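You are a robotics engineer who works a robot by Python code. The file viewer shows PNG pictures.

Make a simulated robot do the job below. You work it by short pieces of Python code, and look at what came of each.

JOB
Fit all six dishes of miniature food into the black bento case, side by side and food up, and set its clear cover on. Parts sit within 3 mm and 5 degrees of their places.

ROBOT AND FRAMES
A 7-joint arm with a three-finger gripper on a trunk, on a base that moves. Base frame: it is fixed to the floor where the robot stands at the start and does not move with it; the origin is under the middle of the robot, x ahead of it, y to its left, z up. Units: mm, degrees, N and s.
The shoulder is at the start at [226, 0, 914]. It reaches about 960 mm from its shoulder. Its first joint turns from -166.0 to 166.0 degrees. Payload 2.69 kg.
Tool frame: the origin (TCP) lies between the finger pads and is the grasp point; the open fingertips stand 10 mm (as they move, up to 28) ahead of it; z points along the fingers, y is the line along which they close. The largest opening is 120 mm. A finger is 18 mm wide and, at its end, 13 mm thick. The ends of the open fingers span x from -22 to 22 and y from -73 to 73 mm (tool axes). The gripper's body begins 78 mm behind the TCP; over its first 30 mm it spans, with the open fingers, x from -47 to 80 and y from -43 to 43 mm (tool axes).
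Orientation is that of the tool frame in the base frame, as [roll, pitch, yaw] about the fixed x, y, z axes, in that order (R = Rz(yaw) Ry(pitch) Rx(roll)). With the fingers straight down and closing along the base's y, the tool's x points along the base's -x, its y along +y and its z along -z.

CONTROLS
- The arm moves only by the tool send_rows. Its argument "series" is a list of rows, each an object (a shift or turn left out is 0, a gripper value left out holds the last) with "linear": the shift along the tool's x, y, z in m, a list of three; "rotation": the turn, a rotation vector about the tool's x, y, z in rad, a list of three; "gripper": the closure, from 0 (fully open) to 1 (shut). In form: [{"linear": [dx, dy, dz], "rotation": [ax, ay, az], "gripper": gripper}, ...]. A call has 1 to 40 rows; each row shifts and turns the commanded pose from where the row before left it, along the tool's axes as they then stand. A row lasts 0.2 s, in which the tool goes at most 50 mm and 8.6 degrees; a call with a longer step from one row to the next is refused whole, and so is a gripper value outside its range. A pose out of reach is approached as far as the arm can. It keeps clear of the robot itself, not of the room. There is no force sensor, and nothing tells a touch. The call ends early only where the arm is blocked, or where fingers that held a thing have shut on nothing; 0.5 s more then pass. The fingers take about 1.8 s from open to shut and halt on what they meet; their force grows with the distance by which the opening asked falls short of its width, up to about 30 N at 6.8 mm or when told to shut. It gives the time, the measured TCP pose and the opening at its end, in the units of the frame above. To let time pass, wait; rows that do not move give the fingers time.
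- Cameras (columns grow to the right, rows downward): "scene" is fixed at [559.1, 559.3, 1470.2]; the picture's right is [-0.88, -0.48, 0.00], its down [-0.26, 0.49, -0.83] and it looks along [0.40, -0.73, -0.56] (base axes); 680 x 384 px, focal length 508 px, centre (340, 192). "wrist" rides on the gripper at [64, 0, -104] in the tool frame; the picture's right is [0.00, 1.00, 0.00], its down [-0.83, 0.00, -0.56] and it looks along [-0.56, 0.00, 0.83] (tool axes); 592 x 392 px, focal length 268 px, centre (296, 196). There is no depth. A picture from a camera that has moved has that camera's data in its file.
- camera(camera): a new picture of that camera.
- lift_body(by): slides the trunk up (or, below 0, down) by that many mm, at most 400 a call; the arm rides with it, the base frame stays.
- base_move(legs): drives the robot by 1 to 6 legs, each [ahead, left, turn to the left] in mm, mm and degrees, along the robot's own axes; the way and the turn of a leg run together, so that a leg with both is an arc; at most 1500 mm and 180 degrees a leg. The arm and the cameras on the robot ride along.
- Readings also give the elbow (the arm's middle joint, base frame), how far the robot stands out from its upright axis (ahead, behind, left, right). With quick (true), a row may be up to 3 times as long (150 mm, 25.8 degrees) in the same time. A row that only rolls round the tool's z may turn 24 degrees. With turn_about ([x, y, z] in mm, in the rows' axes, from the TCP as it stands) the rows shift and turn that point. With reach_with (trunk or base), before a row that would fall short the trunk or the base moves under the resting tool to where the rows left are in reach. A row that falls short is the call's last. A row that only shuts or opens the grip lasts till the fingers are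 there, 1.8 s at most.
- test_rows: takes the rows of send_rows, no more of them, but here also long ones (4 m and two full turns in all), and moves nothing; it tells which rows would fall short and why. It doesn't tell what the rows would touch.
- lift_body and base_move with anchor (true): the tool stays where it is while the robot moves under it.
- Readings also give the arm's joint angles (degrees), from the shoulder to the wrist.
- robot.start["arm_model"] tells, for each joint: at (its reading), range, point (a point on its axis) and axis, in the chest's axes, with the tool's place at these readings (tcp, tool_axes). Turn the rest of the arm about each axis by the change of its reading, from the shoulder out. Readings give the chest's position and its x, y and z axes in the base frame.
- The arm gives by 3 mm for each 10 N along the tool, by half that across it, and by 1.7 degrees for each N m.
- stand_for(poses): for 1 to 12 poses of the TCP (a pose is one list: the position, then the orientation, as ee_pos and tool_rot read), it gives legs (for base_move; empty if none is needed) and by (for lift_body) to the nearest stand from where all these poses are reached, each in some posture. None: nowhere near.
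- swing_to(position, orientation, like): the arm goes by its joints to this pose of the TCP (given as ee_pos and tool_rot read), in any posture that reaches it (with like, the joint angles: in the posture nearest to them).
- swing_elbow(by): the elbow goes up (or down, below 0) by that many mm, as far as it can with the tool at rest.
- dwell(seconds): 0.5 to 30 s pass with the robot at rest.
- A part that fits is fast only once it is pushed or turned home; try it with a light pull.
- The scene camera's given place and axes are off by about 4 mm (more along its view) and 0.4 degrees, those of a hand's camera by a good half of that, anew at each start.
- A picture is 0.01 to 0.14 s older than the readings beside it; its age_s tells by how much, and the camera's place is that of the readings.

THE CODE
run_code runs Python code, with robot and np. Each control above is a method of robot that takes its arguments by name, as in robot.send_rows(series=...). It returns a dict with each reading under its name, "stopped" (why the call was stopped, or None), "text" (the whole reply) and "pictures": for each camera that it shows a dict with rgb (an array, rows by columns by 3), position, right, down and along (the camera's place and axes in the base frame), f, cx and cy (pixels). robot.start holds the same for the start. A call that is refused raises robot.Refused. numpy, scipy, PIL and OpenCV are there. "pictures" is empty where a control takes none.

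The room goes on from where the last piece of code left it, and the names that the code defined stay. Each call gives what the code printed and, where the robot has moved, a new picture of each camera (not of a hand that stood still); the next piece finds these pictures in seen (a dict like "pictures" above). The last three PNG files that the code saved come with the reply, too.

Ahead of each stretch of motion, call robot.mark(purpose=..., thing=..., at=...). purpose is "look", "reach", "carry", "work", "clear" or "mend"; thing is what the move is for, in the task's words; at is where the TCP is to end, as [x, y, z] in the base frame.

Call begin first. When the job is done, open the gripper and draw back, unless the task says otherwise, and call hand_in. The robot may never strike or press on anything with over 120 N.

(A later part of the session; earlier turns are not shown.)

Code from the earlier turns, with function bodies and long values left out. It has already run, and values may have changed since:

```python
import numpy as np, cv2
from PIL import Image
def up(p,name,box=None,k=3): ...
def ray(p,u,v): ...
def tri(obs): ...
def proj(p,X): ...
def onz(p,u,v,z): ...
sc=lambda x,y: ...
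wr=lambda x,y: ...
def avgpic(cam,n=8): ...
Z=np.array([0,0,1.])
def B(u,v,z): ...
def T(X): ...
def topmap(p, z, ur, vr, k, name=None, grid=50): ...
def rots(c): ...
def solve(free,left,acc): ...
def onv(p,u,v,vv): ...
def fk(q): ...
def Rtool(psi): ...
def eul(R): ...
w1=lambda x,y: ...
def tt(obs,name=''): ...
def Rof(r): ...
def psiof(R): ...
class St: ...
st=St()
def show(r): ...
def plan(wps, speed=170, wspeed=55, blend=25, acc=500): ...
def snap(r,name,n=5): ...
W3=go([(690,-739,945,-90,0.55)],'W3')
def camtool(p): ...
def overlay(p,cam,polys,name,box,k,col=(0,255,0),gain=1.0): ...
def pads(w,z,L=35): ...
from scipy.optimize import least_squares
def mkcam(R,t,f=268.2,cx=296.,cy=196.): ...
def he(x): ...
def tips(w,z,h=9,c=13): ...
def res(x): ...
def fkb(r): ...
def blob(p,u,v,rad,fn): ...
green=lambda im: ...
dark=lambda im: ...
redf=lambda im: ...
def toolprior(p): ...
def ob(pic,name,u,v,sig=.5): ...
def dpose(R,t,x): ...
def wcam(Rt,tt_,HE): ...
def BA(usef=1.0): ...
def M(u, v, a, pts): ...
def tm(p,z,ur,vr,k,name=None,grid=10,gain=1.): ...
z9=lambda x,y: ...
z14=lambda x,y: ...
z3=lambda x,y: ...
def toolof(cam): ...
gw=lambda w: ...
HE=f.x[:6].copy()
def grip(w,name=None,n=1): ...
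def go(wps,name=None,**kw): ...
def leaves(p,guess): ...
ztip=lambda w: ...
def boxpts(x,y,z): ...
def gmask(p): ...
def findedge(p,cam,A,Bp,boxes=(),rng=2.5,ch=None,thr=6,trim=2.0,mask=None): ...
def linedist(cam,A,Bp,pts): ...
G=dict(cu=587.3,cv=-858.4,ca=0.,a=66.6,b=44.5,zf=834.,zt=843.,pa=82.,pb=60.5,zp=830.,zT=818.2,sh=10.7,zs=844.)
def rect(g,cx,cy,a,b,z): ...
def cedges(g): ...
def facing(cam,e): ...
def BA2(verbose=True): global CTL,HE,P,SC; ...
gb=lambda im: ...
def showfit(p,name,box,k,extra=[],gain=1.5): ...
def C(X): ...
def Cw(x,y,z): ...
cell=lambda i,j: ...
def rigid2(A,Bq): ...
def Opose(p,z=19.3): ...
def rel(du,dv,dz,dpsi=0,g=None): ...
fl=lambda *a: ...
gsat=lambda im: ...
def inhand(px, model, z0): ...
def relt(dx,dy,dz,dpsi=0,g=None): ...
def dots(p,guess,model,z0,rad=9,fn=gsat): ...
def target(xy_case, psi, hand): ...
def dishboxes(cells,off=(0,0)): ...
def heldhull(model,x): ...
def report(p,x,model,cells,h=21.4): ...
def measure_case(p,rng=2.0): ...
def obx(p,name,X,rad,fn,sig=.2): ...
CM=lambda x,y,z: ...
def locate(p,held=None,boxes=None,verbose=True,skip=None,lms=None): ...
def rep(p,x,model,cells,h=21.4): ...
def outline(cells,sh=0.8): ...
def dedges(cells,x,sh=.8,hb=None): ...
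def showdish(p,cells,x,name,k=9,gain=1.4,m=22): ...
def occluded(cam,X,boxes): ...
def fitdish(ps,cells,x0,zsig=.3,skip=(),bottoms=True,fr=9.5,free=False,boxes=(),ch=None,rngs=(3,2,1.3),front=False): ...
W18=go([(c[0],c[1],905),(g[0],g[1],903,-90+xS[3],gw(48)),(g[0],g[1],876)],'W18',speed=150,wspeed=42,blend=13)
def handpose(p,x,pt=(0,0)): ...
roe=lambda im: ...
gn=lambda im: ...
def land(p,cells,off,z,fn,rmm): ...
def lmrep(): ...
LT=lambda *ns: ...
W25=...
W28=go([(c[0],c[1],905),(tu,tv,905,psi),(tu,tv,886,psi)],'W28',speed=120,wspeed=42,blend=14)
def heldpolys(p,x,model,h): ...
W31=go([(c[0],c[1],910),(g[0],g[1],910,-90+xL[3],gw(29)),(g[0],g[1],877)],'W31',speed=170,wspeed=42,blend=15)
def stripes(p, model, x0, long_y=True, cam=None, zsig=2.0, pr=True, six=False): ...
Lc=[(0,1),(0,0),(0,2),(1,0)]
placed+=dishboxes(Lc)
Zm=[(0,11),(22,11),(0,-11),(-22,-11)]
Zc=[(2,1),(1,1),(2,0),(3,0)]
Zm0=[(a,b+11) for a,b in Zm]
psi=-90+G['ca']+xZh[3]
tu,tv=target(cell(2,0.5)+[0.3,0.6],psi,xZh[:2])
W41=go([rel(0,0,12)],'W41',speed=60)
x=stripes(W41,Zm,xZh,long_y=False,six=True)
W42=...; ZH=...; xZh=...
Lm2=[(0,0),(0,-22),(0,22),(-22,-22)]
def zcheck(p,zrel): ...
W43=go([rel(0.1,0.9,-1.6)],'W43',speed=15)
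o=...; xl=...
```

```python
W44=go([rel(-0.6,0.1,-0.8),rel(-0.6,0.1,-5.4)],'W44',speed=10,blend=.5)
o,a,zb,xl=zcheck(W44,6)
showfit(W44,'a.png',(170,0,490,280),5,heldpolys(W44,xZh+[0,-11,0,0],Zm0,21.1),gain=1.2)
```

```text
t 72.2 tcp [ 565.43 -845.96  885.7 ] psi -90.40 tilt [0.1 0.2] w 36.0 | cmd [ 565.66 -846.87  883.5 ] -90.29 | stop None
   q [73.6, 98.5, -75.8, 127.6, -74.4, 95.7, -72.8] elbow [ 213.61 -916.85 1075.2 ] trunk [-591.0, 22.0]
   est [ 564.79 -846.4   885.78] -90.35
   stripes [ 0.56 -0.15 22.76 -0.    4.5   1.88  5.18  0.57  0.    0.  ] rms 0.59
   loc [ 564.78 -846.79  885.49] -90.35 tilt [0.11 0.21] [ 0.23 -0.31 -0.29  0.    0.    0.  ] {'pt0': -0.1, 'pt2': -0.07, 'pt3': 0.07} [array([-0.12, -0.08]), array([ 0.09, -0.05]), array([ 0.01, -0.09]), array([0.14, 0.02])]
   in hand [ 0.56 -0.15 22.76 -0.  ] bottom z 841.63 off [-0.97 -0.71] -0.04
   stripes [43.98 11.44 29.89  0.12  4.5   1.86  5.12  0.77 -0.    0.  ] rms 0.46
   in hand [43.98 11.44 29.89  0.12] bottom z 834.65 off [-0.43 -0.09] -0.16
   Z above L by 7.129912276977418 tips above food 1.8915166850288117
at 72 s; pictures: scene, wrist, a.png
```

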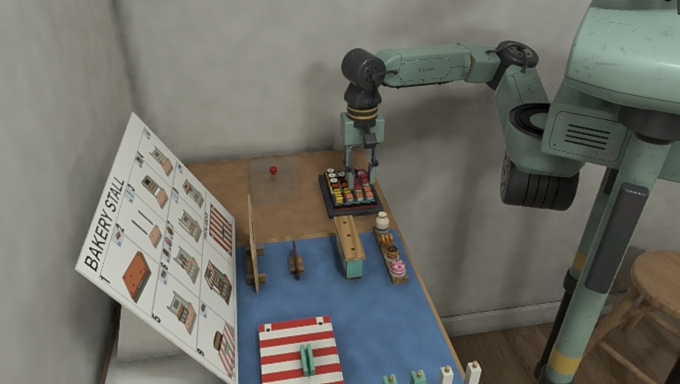

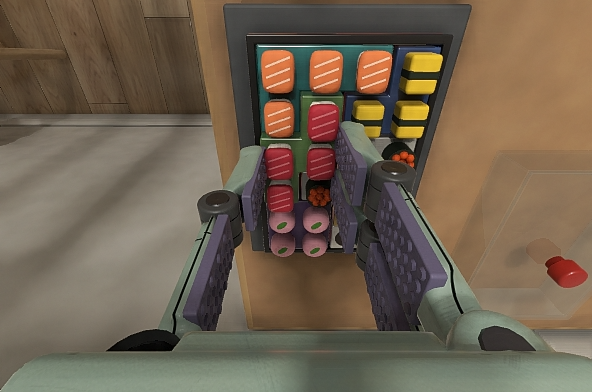

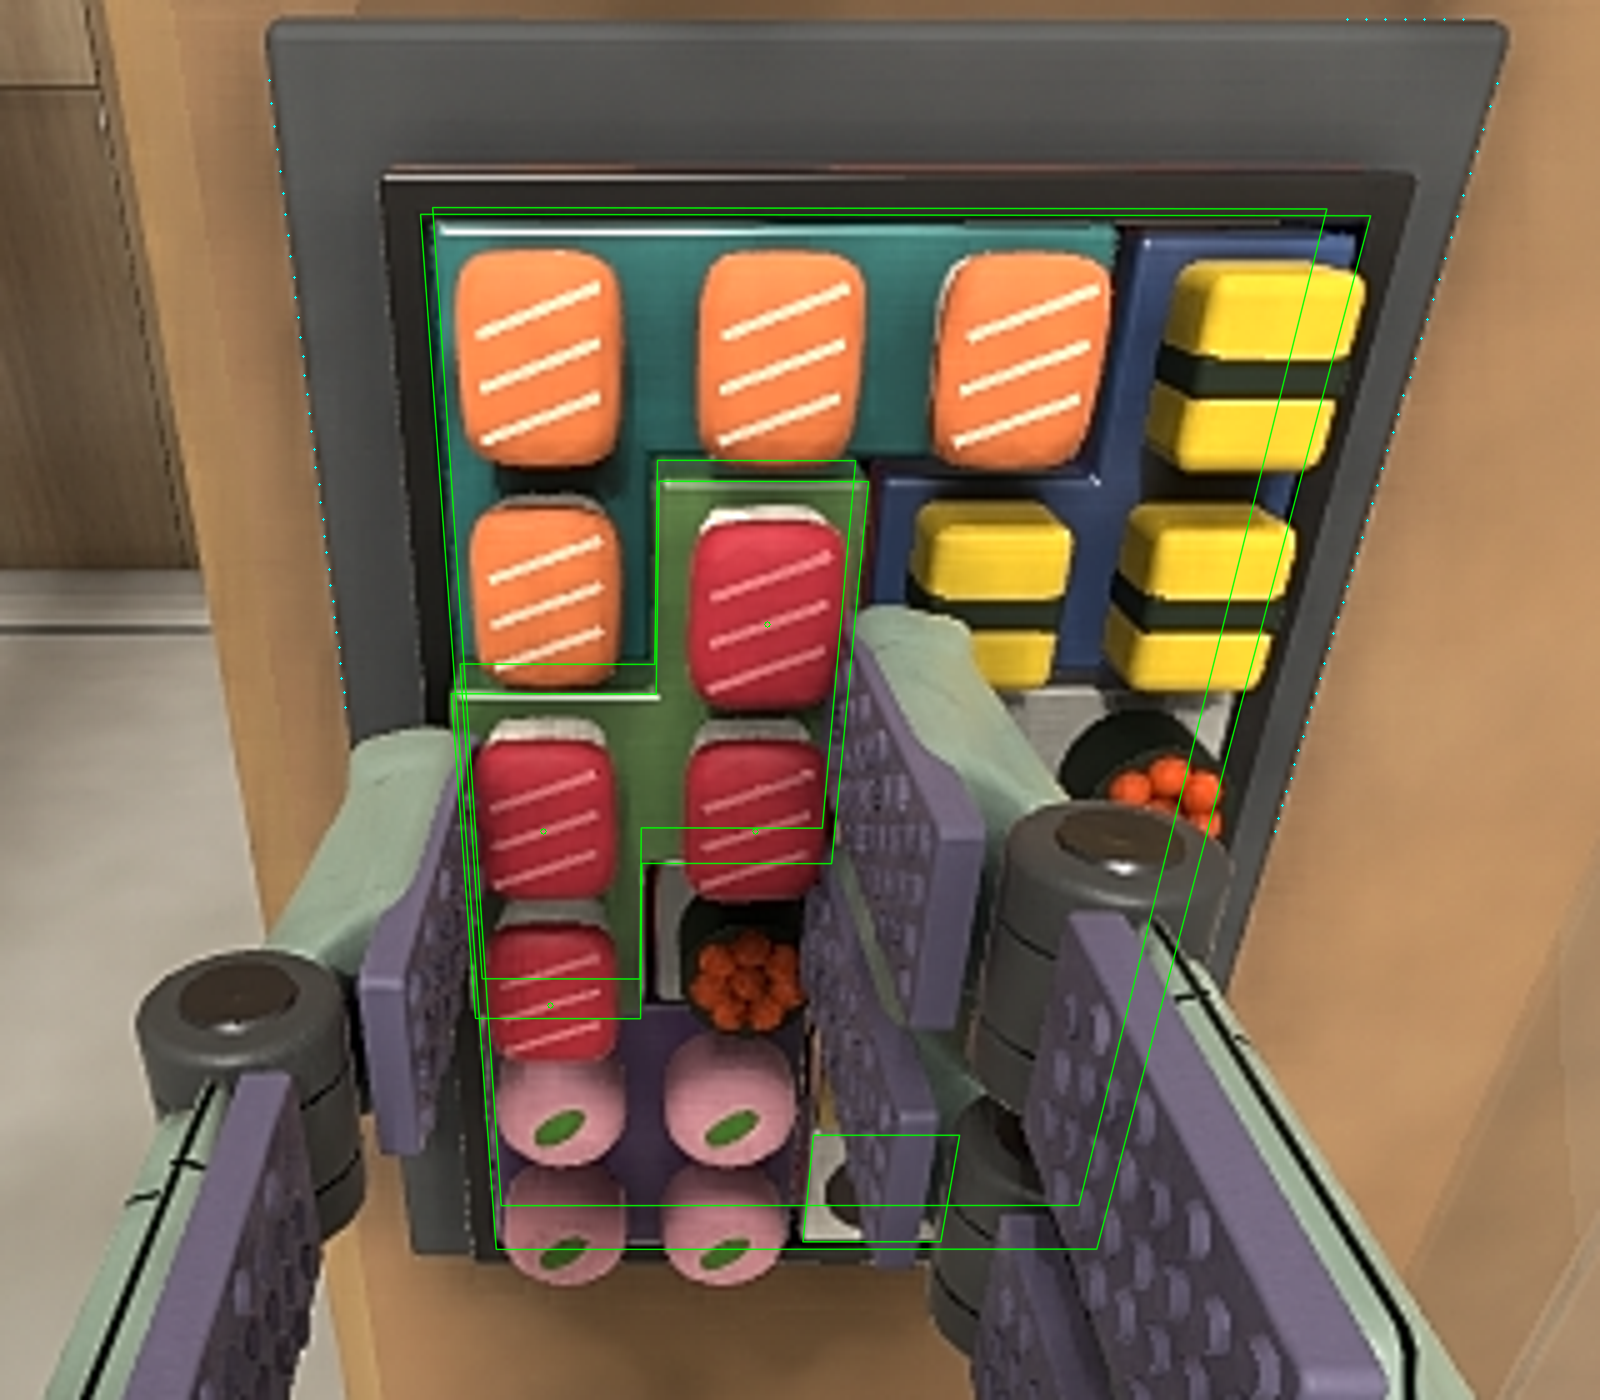

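```python
W45=go([rel(0.1,-0.4,-1.4)],'W45',speed=10)
o,a,zb,xl=zcheck(W45,6)
if zb<841.5:
    robot.mark(purpose='clear',thing='green Z-shaped tuna dish of miniature food',at=[float(v) for v in st.p])
    W46=grip(41,'W46')
    locate(W46,ZH,placed,lms=LT('40','50','41','51'))
    xz=stripes(W46,Zm,[xZh[0],xZh[1],xl[2],0],long_y=False,six=True);rep(W46,xz,Zm,Zc,21.1)
    xl=stripes(W46,Lm2,xl,long_y=False);rep(W46,xl,Lm2,Lc,21.1)
    up(W46,'a.png',(170,0,490,280),5);up(W46['scene'],'b.png',(300,140,400,225),12)
```

```text
t 72.5 tcp [ 565.3  -846.12  885.6 ] psi -90.40 tilt [0.2 0.3] w 36.0 | cmd [ 565.76 -847.27  882.1 ] -90.29 | stop None
   q [73.7, 98.4, -75.8, 127.6, -74.4, 95.7, -72.9] elbow [ 214.78 -913.81 1074.3 ] trunk [-591.0, 22.0]
   est [ 564.65 -846.51  885.71] -90.33
   stripes [ 0.57 -0.15 22.76 -0.01  4.5   1.88  5.18  0.58  0.    0.  ] rms 0.59
   loc [ 564.77 -846.88  885.37] -90.33 tilt [0.17 0.3 ] [ 0.32 -0.22 -0.34  0.01  0.   -0.01] {'pt0': -0.12, 'pt2': -0.09, 'pt3': 0.09} [array([-0.1 , -0.08]), array([ 0.03, -0.08]), array([ 0.08, -0.15]), array([0.14, 0.02])]
   in hand [ 0.57 -0.15 22.76 -0.01] bottom z 841.51 off [-0.95 -0.67] -0.03
   stripes [44.13 11.44 29.81  0.11  4.5   1.85  5.1   0.77  0.   -0.  ] rms 0.46
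   in hand [44.13 11.44 29.81  0.11] bottom z 834.67 off [-0.55 -0.05] -0.15
   Z above L by 7.055478143352037 tips above food 1.8149095578083738
at 73 s; pictures: scene, wrist
```

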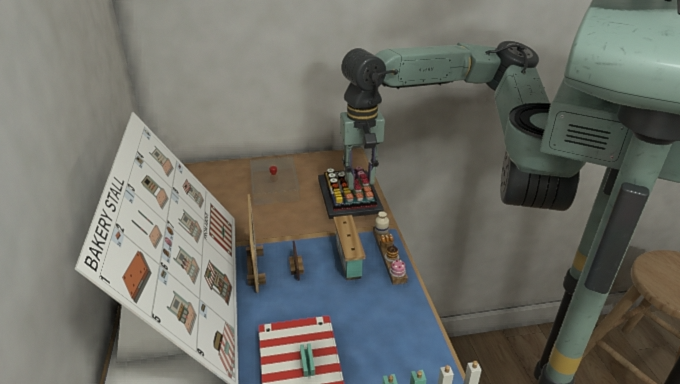

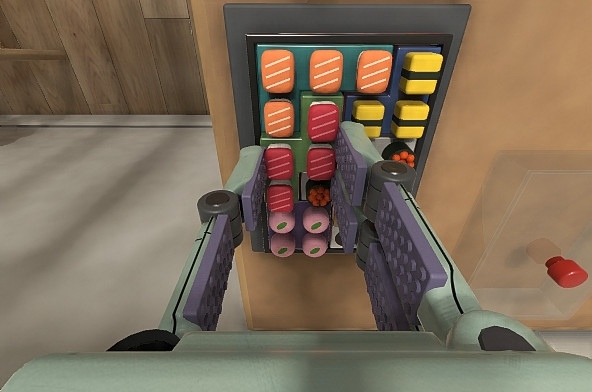

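```python
robot.mark(purpose='clear',thing='green Z-shaped tuna dish of miniature food',at=[float(v) for v in st.p+2*Z])
r=robot.send_rows(series=[{'linear':[0,0,-0.002]},{'gripper':float(gw(41))}])
st.p=st.p+2*Z;st.g=gw(41);st.r=r;show(r);W46=snap(r,'W46');W46['cam']=wcam(*toolprior(W46),HE)
locate(W46,ZH,placed,lms=LT('40','50','41','51'))
up(W46,'a.png',(170,0,490,280),5);up(W46['scene'],'b.png',(300,140,400,225),12)
xz=stripes(W46,Zm,[xZh[0],xZh[1],xl[2],0],long_y=False,six=True);rep(W46,xz,Zm,Zc,21.1)
xl=stripes(W46,Lm2,xl,long_y=False);rep(W46,xl,Lm2,Lc,21.1)
```

```text
t 73.3 tcp [ 564.81 -846.88  885.3 ] psi -90.50 tilt [ 0.2 -0. ] w 41.3 | cmd [ 565.76 -847.27  884.1 ] -90.29 | stop None
   q [73.8, 98.3, -75.8, 127.7, -74.6, 95.6, -73.0] elbow [ 209.39 -919.36 1074.3 ] trunk [-591.0, 22.0]
   loc [ 564.45 -847.36  885.45] -90.31 tilt [0.31 0.07] [ 0.2  -0.23  0.34 -0.02 -0.04  0.  ] {'pt0': -0.01, 'st1': -0.44, 'pt2': 0.01} [array([-0.02, -0.18]), array([ 0.08, -0.11]), array([-0.02, -0.09]), array([ 0.03, -0.  ])]
   stripes [ 0.96  0.35 29.66  0.02  4.5   1.86  5.18  0.56  0.36 -0.18] rms 0.58
   in hand [ 0.96  0.35 29.66  0.02] bottom z 834.70 off [-0.7  -0.35] -0.03
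   stripes [44.9  11.74 29.64  0.15  4.5   1.85  5.12  0.78  0.   -0.  ] rms 0.47
   in hand [44.9  11.74 29.64  0.15] bottom z 834.80 off [-0.65  0.04] -0.16
at 73 s; pictures: scene, wrist, a.png, b.png
```

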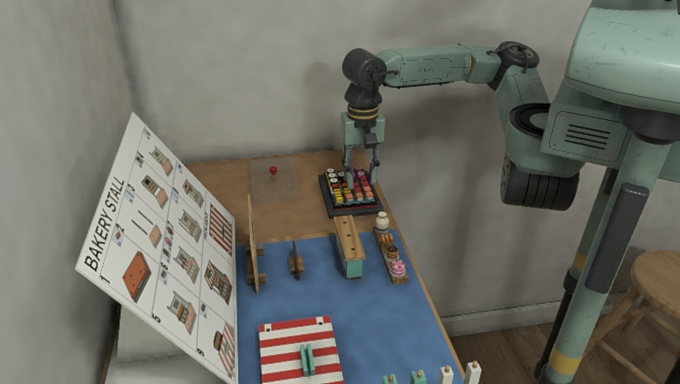

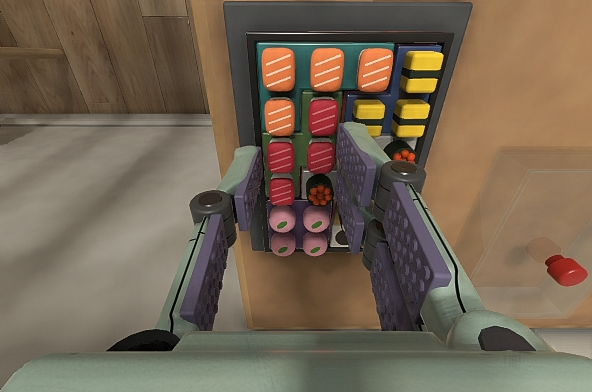

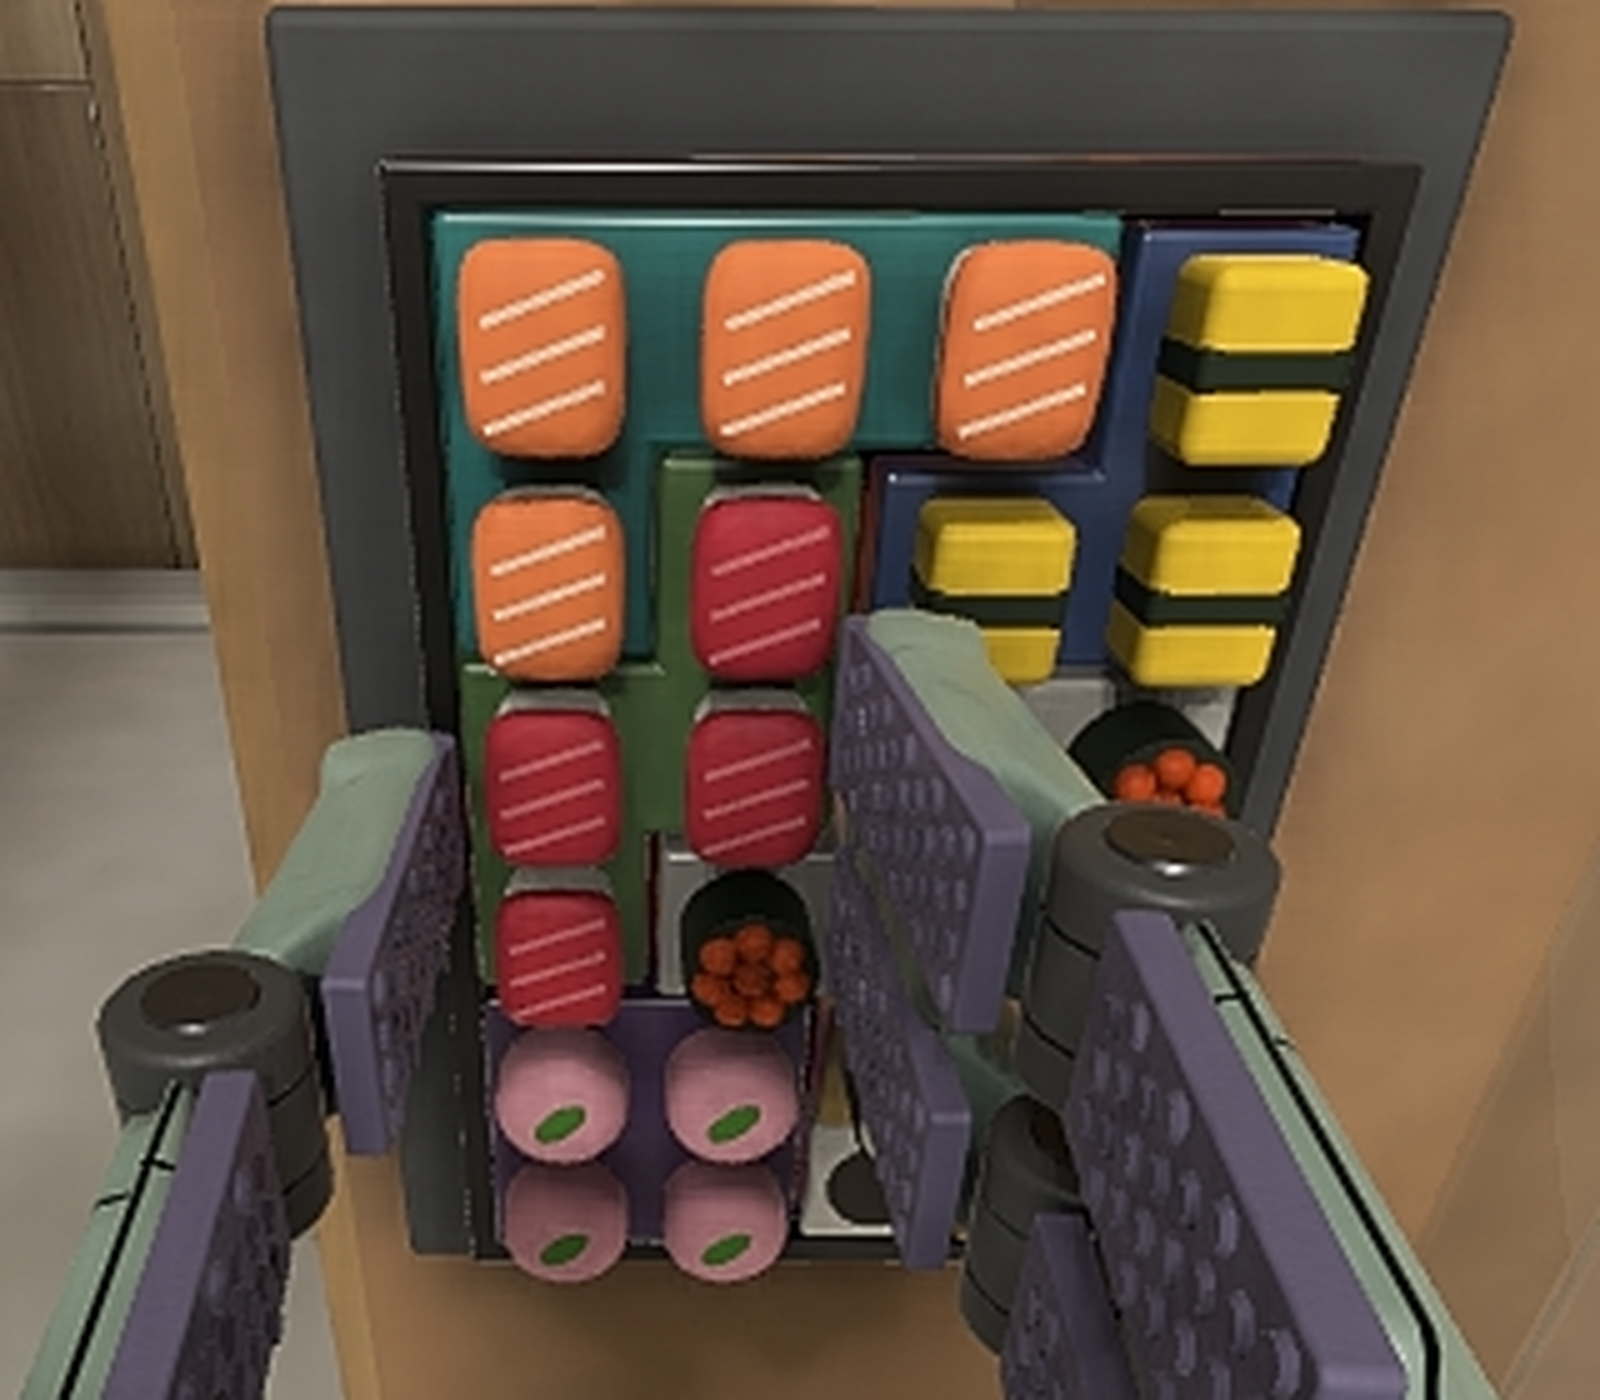

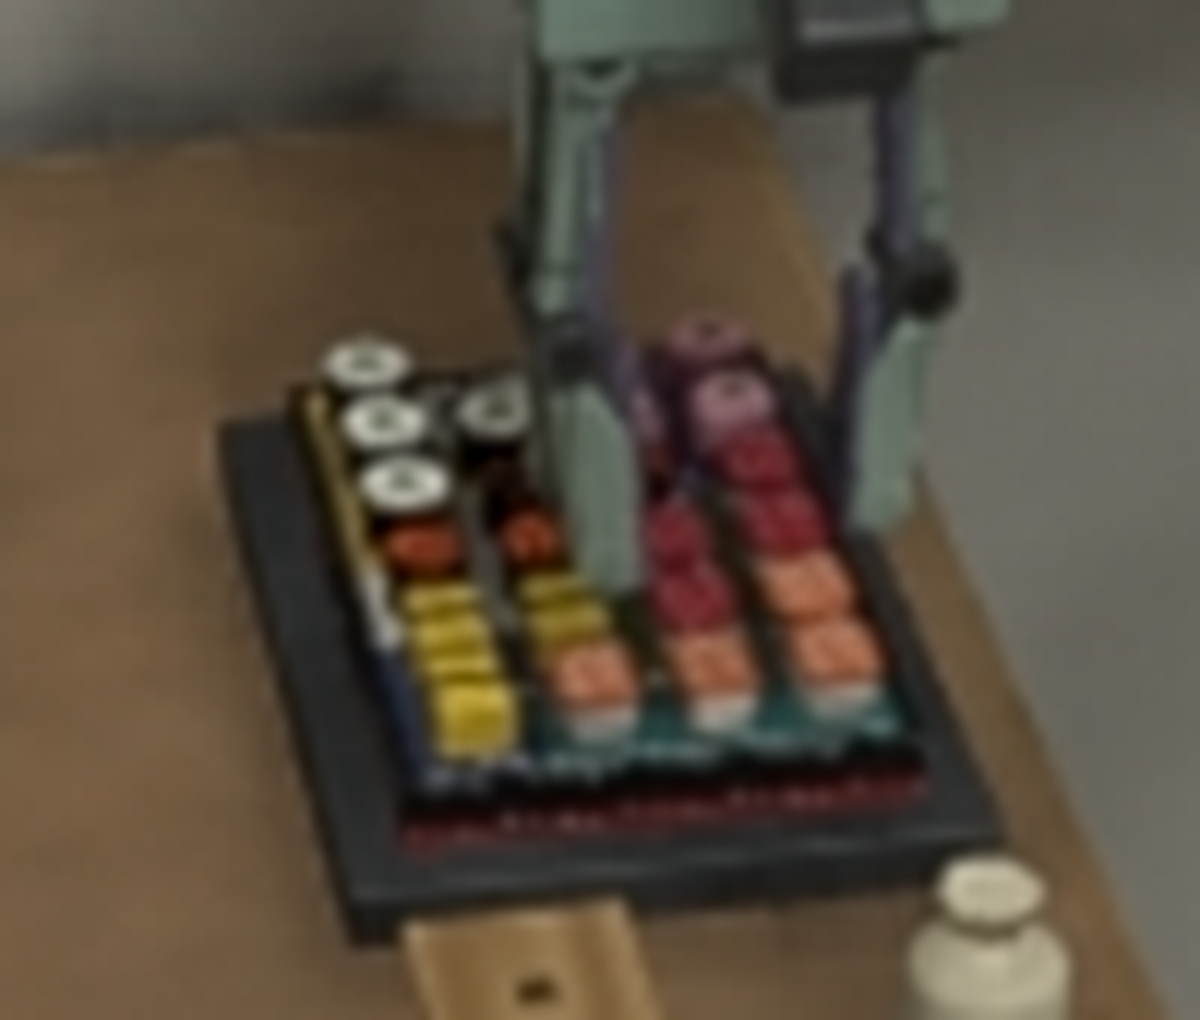

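```python
placed+=dishboxes(Zc)
def enh(p,box,k,polys=[]):
    im=np.asarray(p['rgb'],np.float32);b=cv2.GaussianBlur(im,(0,0),6);q=dict(p);q['rgb']=np.clip(b*1.1+(im-b)*4,0,255)
    return overlay(q,p['cam'],polys,None,box,k)
Image.fromarray(enh(W31,(0,10,220,300),5)).save('a.png')
Image.fromarray(enh(W25,(0,100,240,300),6)).save('b.png')
Image.fromarray(enh(W3,(290,205,410,335),10)).save('c.png')
```

```text
at 73 s; pictures: a.png, b.png, c.png
```

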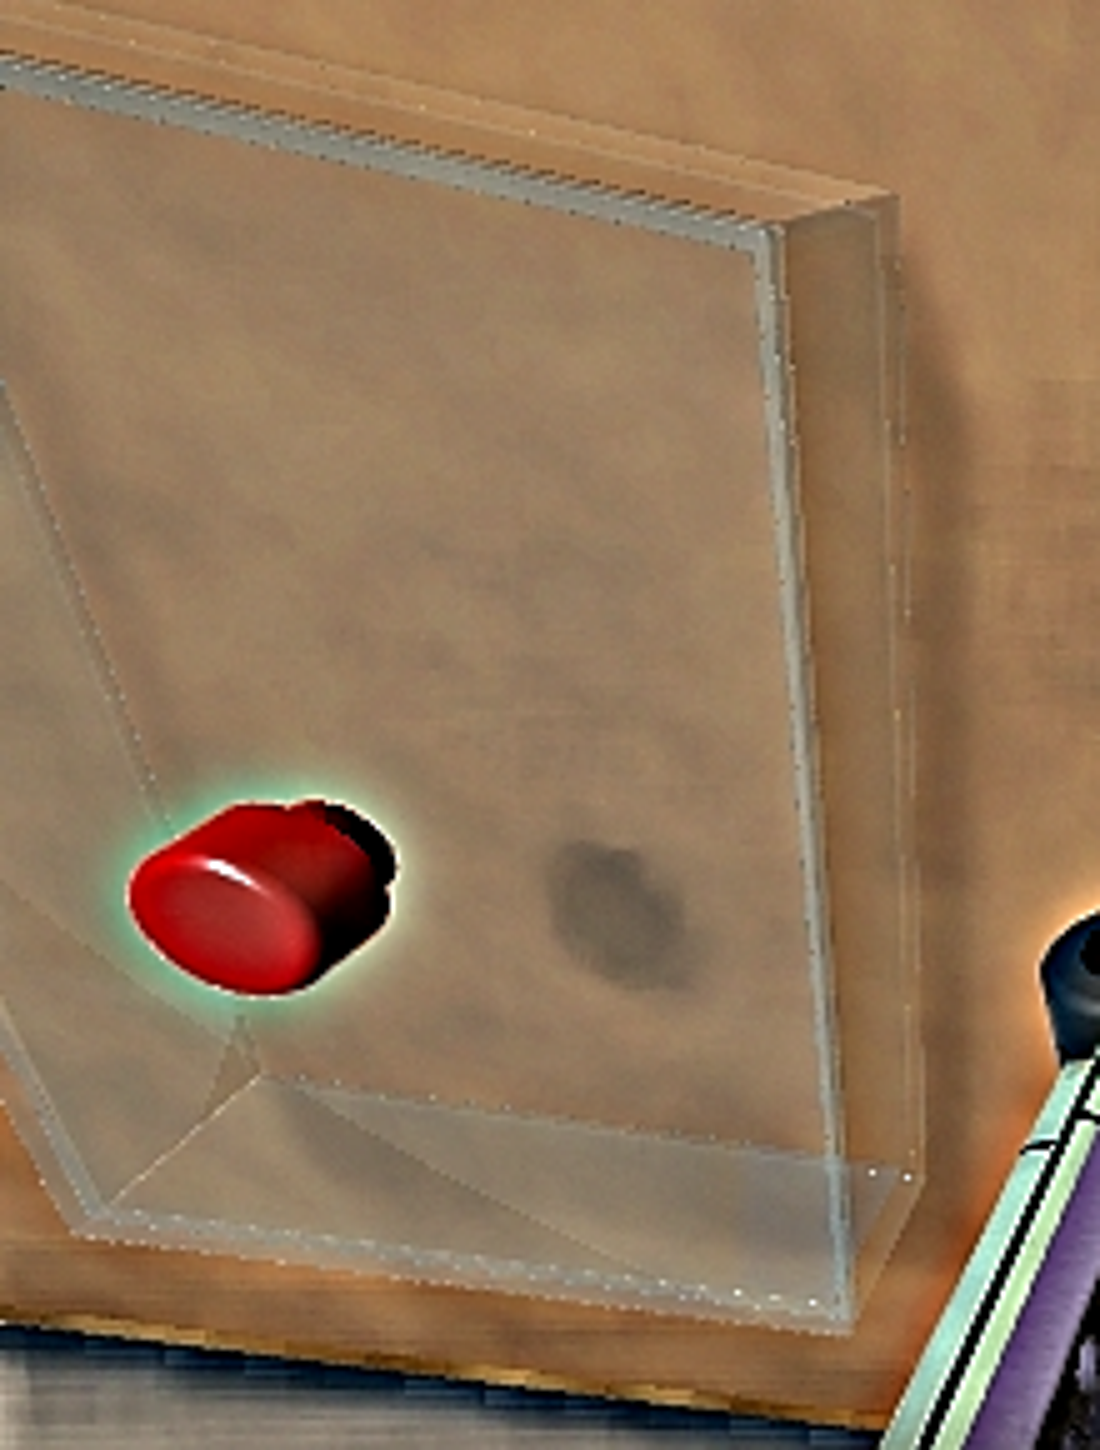

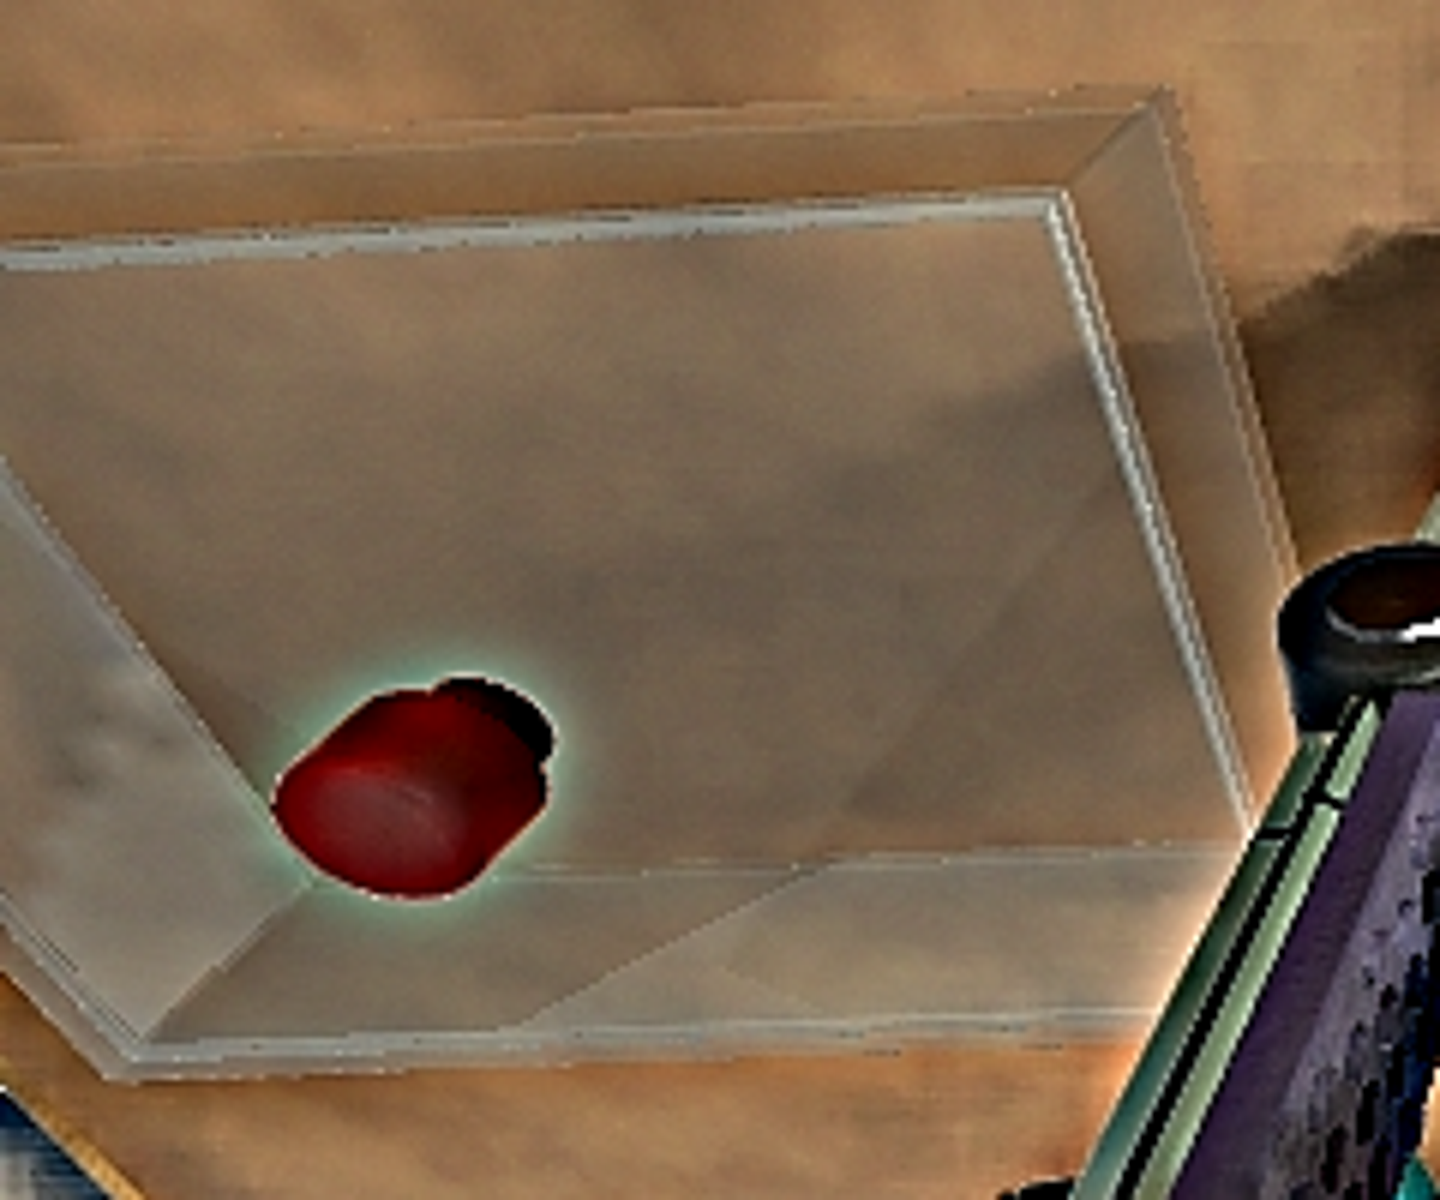

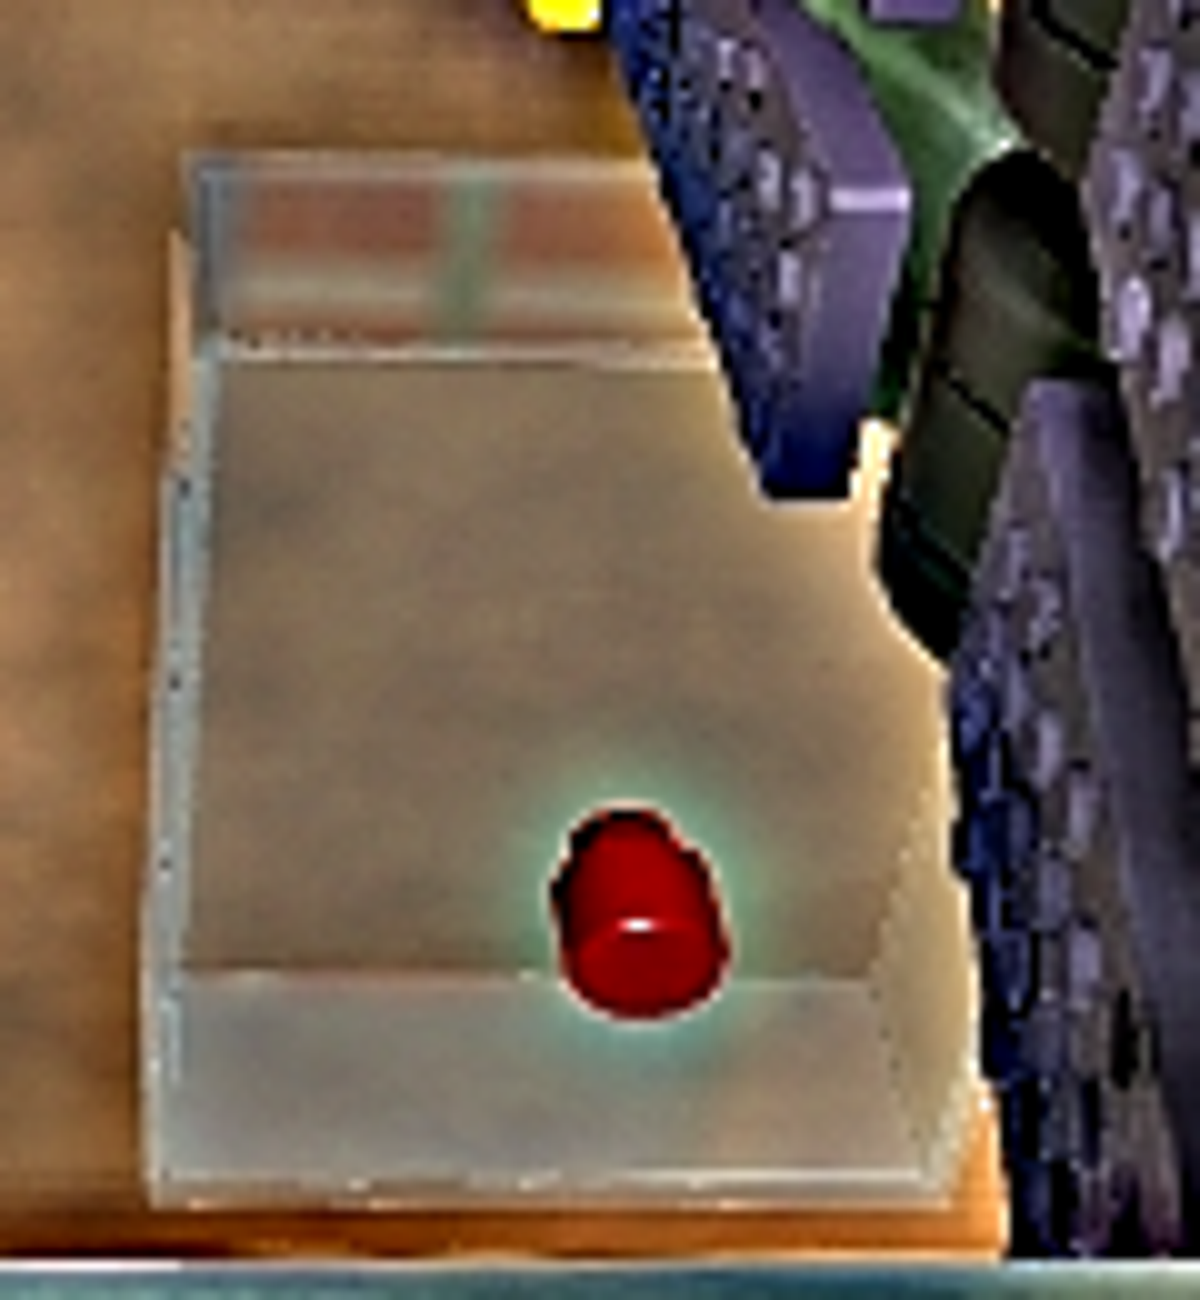

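```python
CO=[]
def co(p,box,k,lst):
    for (sx,sy,kind),(a,b) in lst: CO.append((p,sx,sy,kind,np.array([box[0]+a/k,box[1]+b/k])))
co(W31,(0,10),5,[((-1,1,'t'),(781,225)),((-1,1,'b'),(898,194)),((1,1,'t'),(853,1335)),((1,1,'b'),(924,1187)),((1,-1,'t'),(76,1237)),((1,-1,'i'),(262,1076)),((-1,1,'i'),(877,214)),((0,0,'k'),(222,922))])
co(W25,(0,100),6,[((-1,-1,'b'),(1168,86)),((-1,-1,'t'),(1066,186)),((1,1,'t'),(110,1082)),((1,1,'i'),(312,885)),((-1,-1,'i'),(1157,105)),((0,0,'k'),(372,830))])
co(W3,(290,205),10,[((-1,-1,'b'),(184,151)),((-1,-1,'t'),(198,337)),((1,-1,'t'),(150,1205)),((1,1,'t'),(950,1208)),((0,0,'k'),(645,972))])
def cpt(x,sx,sy,kind):
    t=x[6] if kind=='i' else 0
    return M(x[0],x[1],x[2],[sx*(x[3]-t),sy*(x[4]-t),819+{'t':x[5],'k':x[7]}.get(kind,0)])
def rs(x):
    d={'W31':x[8:11],'W25':x[11:14],'W3':np.zeros(3)}
    return np.concatenate([x[8:]/.6]+[(proj(p['cam'],cpt(x,sx,sy,k)-d[p['name']])-q)/.5 for p,sx,sy,k,q in CO])
f=least_squares(rs,np.r_[751,-931,0,74,52,30,2,47,np.zeros(6)],loss='soft_l1');CV=f.x[:8].copy();print(f.x,np.abs(f.fun).max())
def circ(u,v,z,r_): t=np.linspace(0,2*np.pi,40);return M(u,v,0,np.c_[r_*np.cos(t),r_*np.sin(t),np.full(40,z)])
def coverpolys(x,dz=0):
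    o=[np.array([cpt(x,a,b,k)+dz*Z for a,b in [(-1,-1),(1,-1),(1,1),(-1,1),(-1,-1)]]) for k in 'tbi']
    o=[np.concatenate([np.linspace(a,b,10) for a,b in zip(q[:-1],q[1:])]) for q in o]
    return o+[circ(x[0],x[1],819+dz+x[7],9),circ(x[0],x[1],819+dz+x[7]-11,9),circ(x[0],x[1],819+dz+x[5],7)]
Image.fromarray(enh(W18,(400,40,592,270),6,coverpolys(CV))).save('a.png')
def rectp(a,b,z): return np.array([CM(sx*a,sy*b,z) for sx,sy in [(-1,-1),(1,-1),(1,1),(-1,1),(-1,-1)]])
print('outer wall corners',[C(onz(W46['cam'],170+a/5,b/5,G['zt'])) for a,b in [(378,158),(1425,164)]],[C(onz(W28['cam'],60+a/5,40+b/5,z)) for a,b,z in [(466,425,G['zt']),(503,389,G['zp'])]])
Image.fromarray(enh(W46,(450,130,592,340),7,coverpolys(CV))).save('b.png')
```

```text
[ 751.95 -931.13   -0.49   74.26   52.19   30.47    2.59   47.89   -0.21    0.19    0.57    0.13   -0.6     0.02] 2.814743565088918
outer wall corners [array([-70.42, -48.14, 843.83]), array([-70.13,  48.03, 843.83])] [array([-70.68, -47.55, 843.83]), array([-70.21, -49.44, 829.83])]
at 73 s; pictures: a.png, b.png
```

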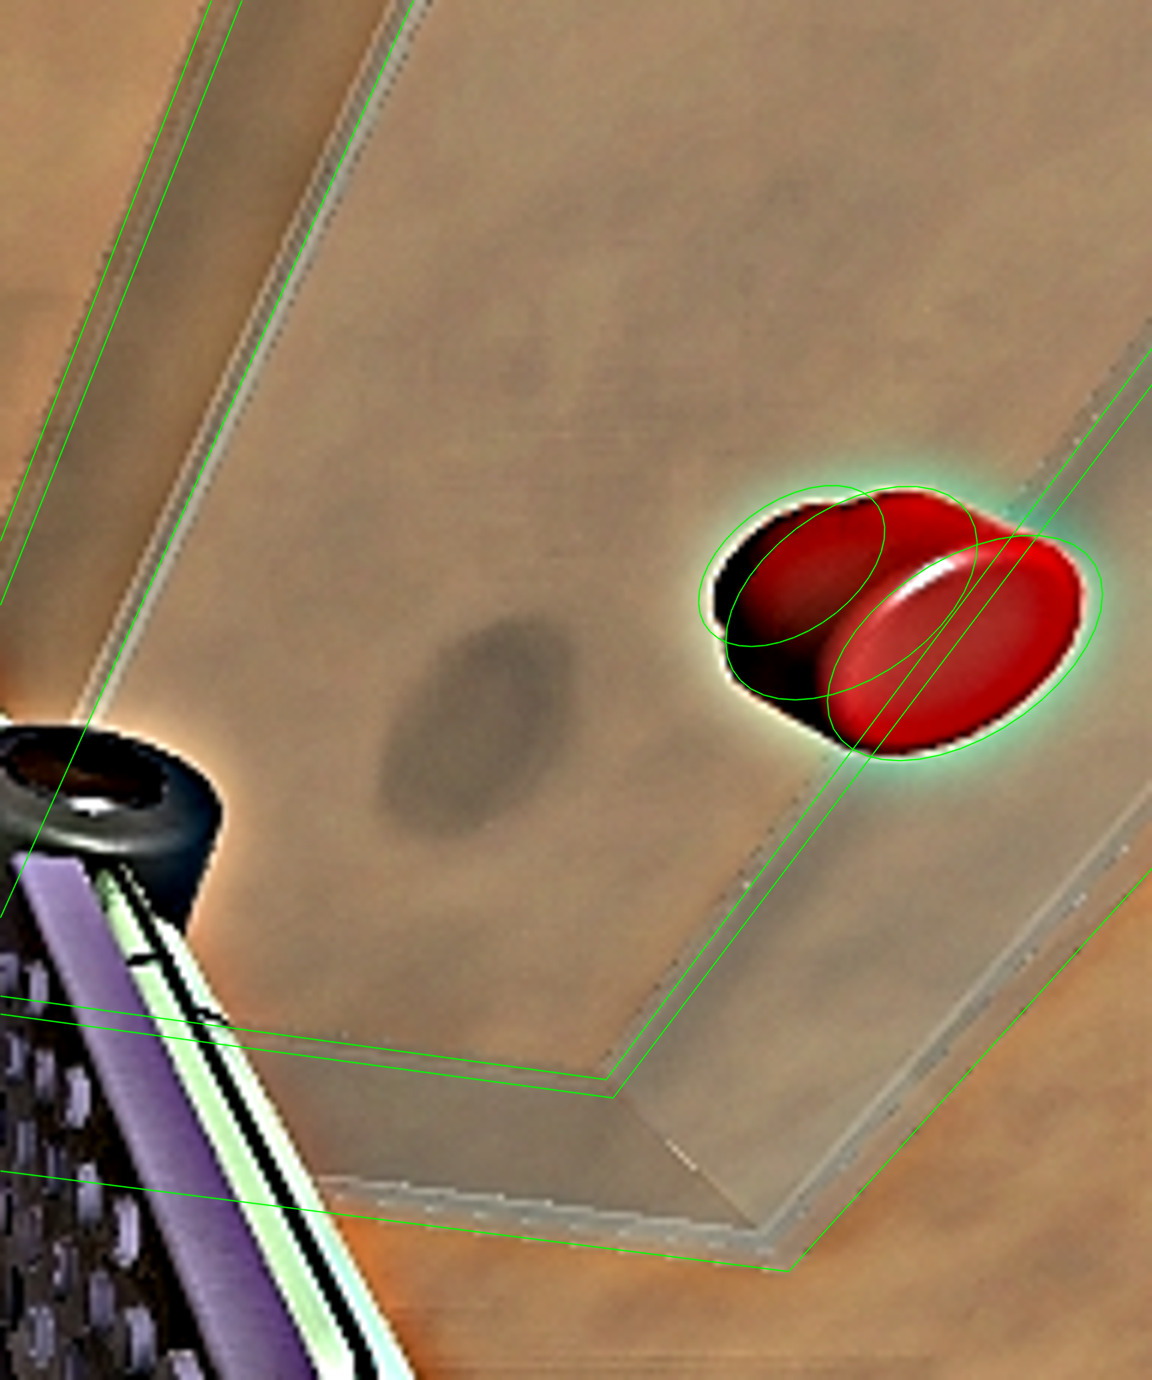

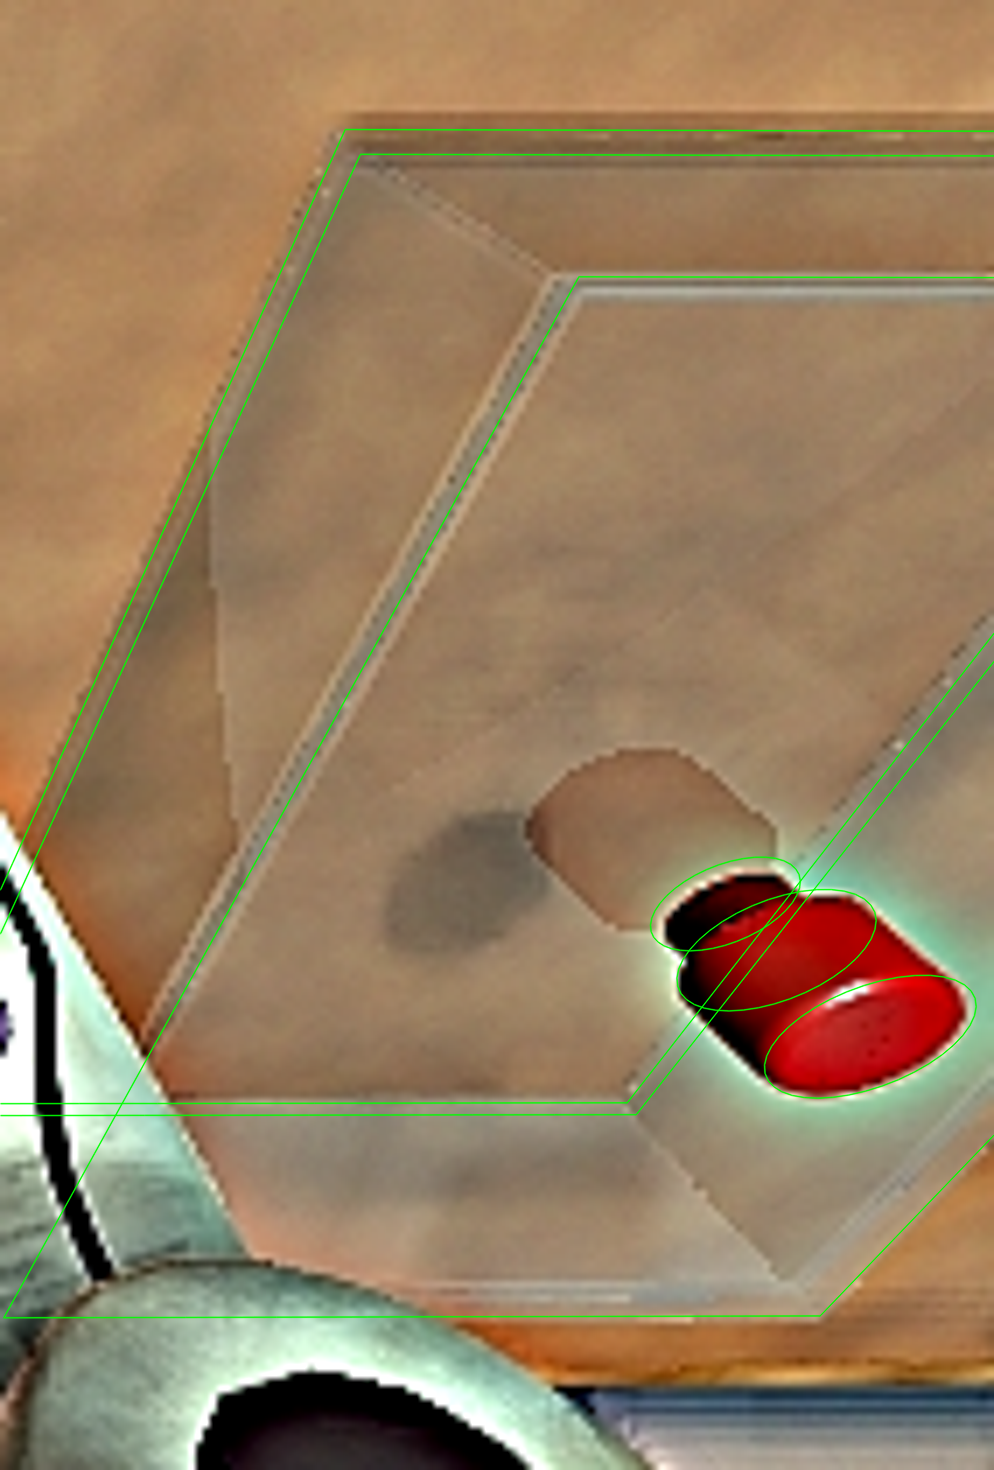

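```python
c=T(st.p)
robot.mark(purpose='reach',thing='clear cover',at=fl(751.6,-931,883))
W47=go([(c[0],c[1],918),(751.6,-931.1,918,-90.4,gw(30)),(751.6,-931.1,901)],'W47',speed=160,wspeed=42,blend=14)
def knobfit(p,x0):
    # silhouette fit of the knob cap in the tool frame: x,y,ztop
    im=p['rgb'];red=(im[...,0]-1.9*im[...,1])/(im[...,0]+20)
    return red
Image.fromarray(enh(W47,(100,0,500,335),4,coverpolys(CV))).save('a.png')
overlay(W47,W47['cam'],coverpolys(CV),'b.png',(255,115,345,205),12);
Rt,tp=toolof(W47['cam']);print(Rt.T@(cpt(CV,0,0,'k')-tp))
```

```text
t 75.6 tcp [ 751.93 -931.23  901.6 ] psi -90.40 tilt [0.1 0.1] w 30.8 | cmd [ 751.6 -931.1  901. ] -90.40 | stop None
   q [44.4, 101.1, -83.5, 86.4, -79.1, 97.0, -85.4] elbow [ 394.52 -924.64 1084.2 ] trunk [-591.0, 22.0]
   est [ 751.1  -931.43  902.  ] -90.33
[ 0.22  0.8  35.11]
at 76 s; pictures: scene, wrist, a.png, b.png
```

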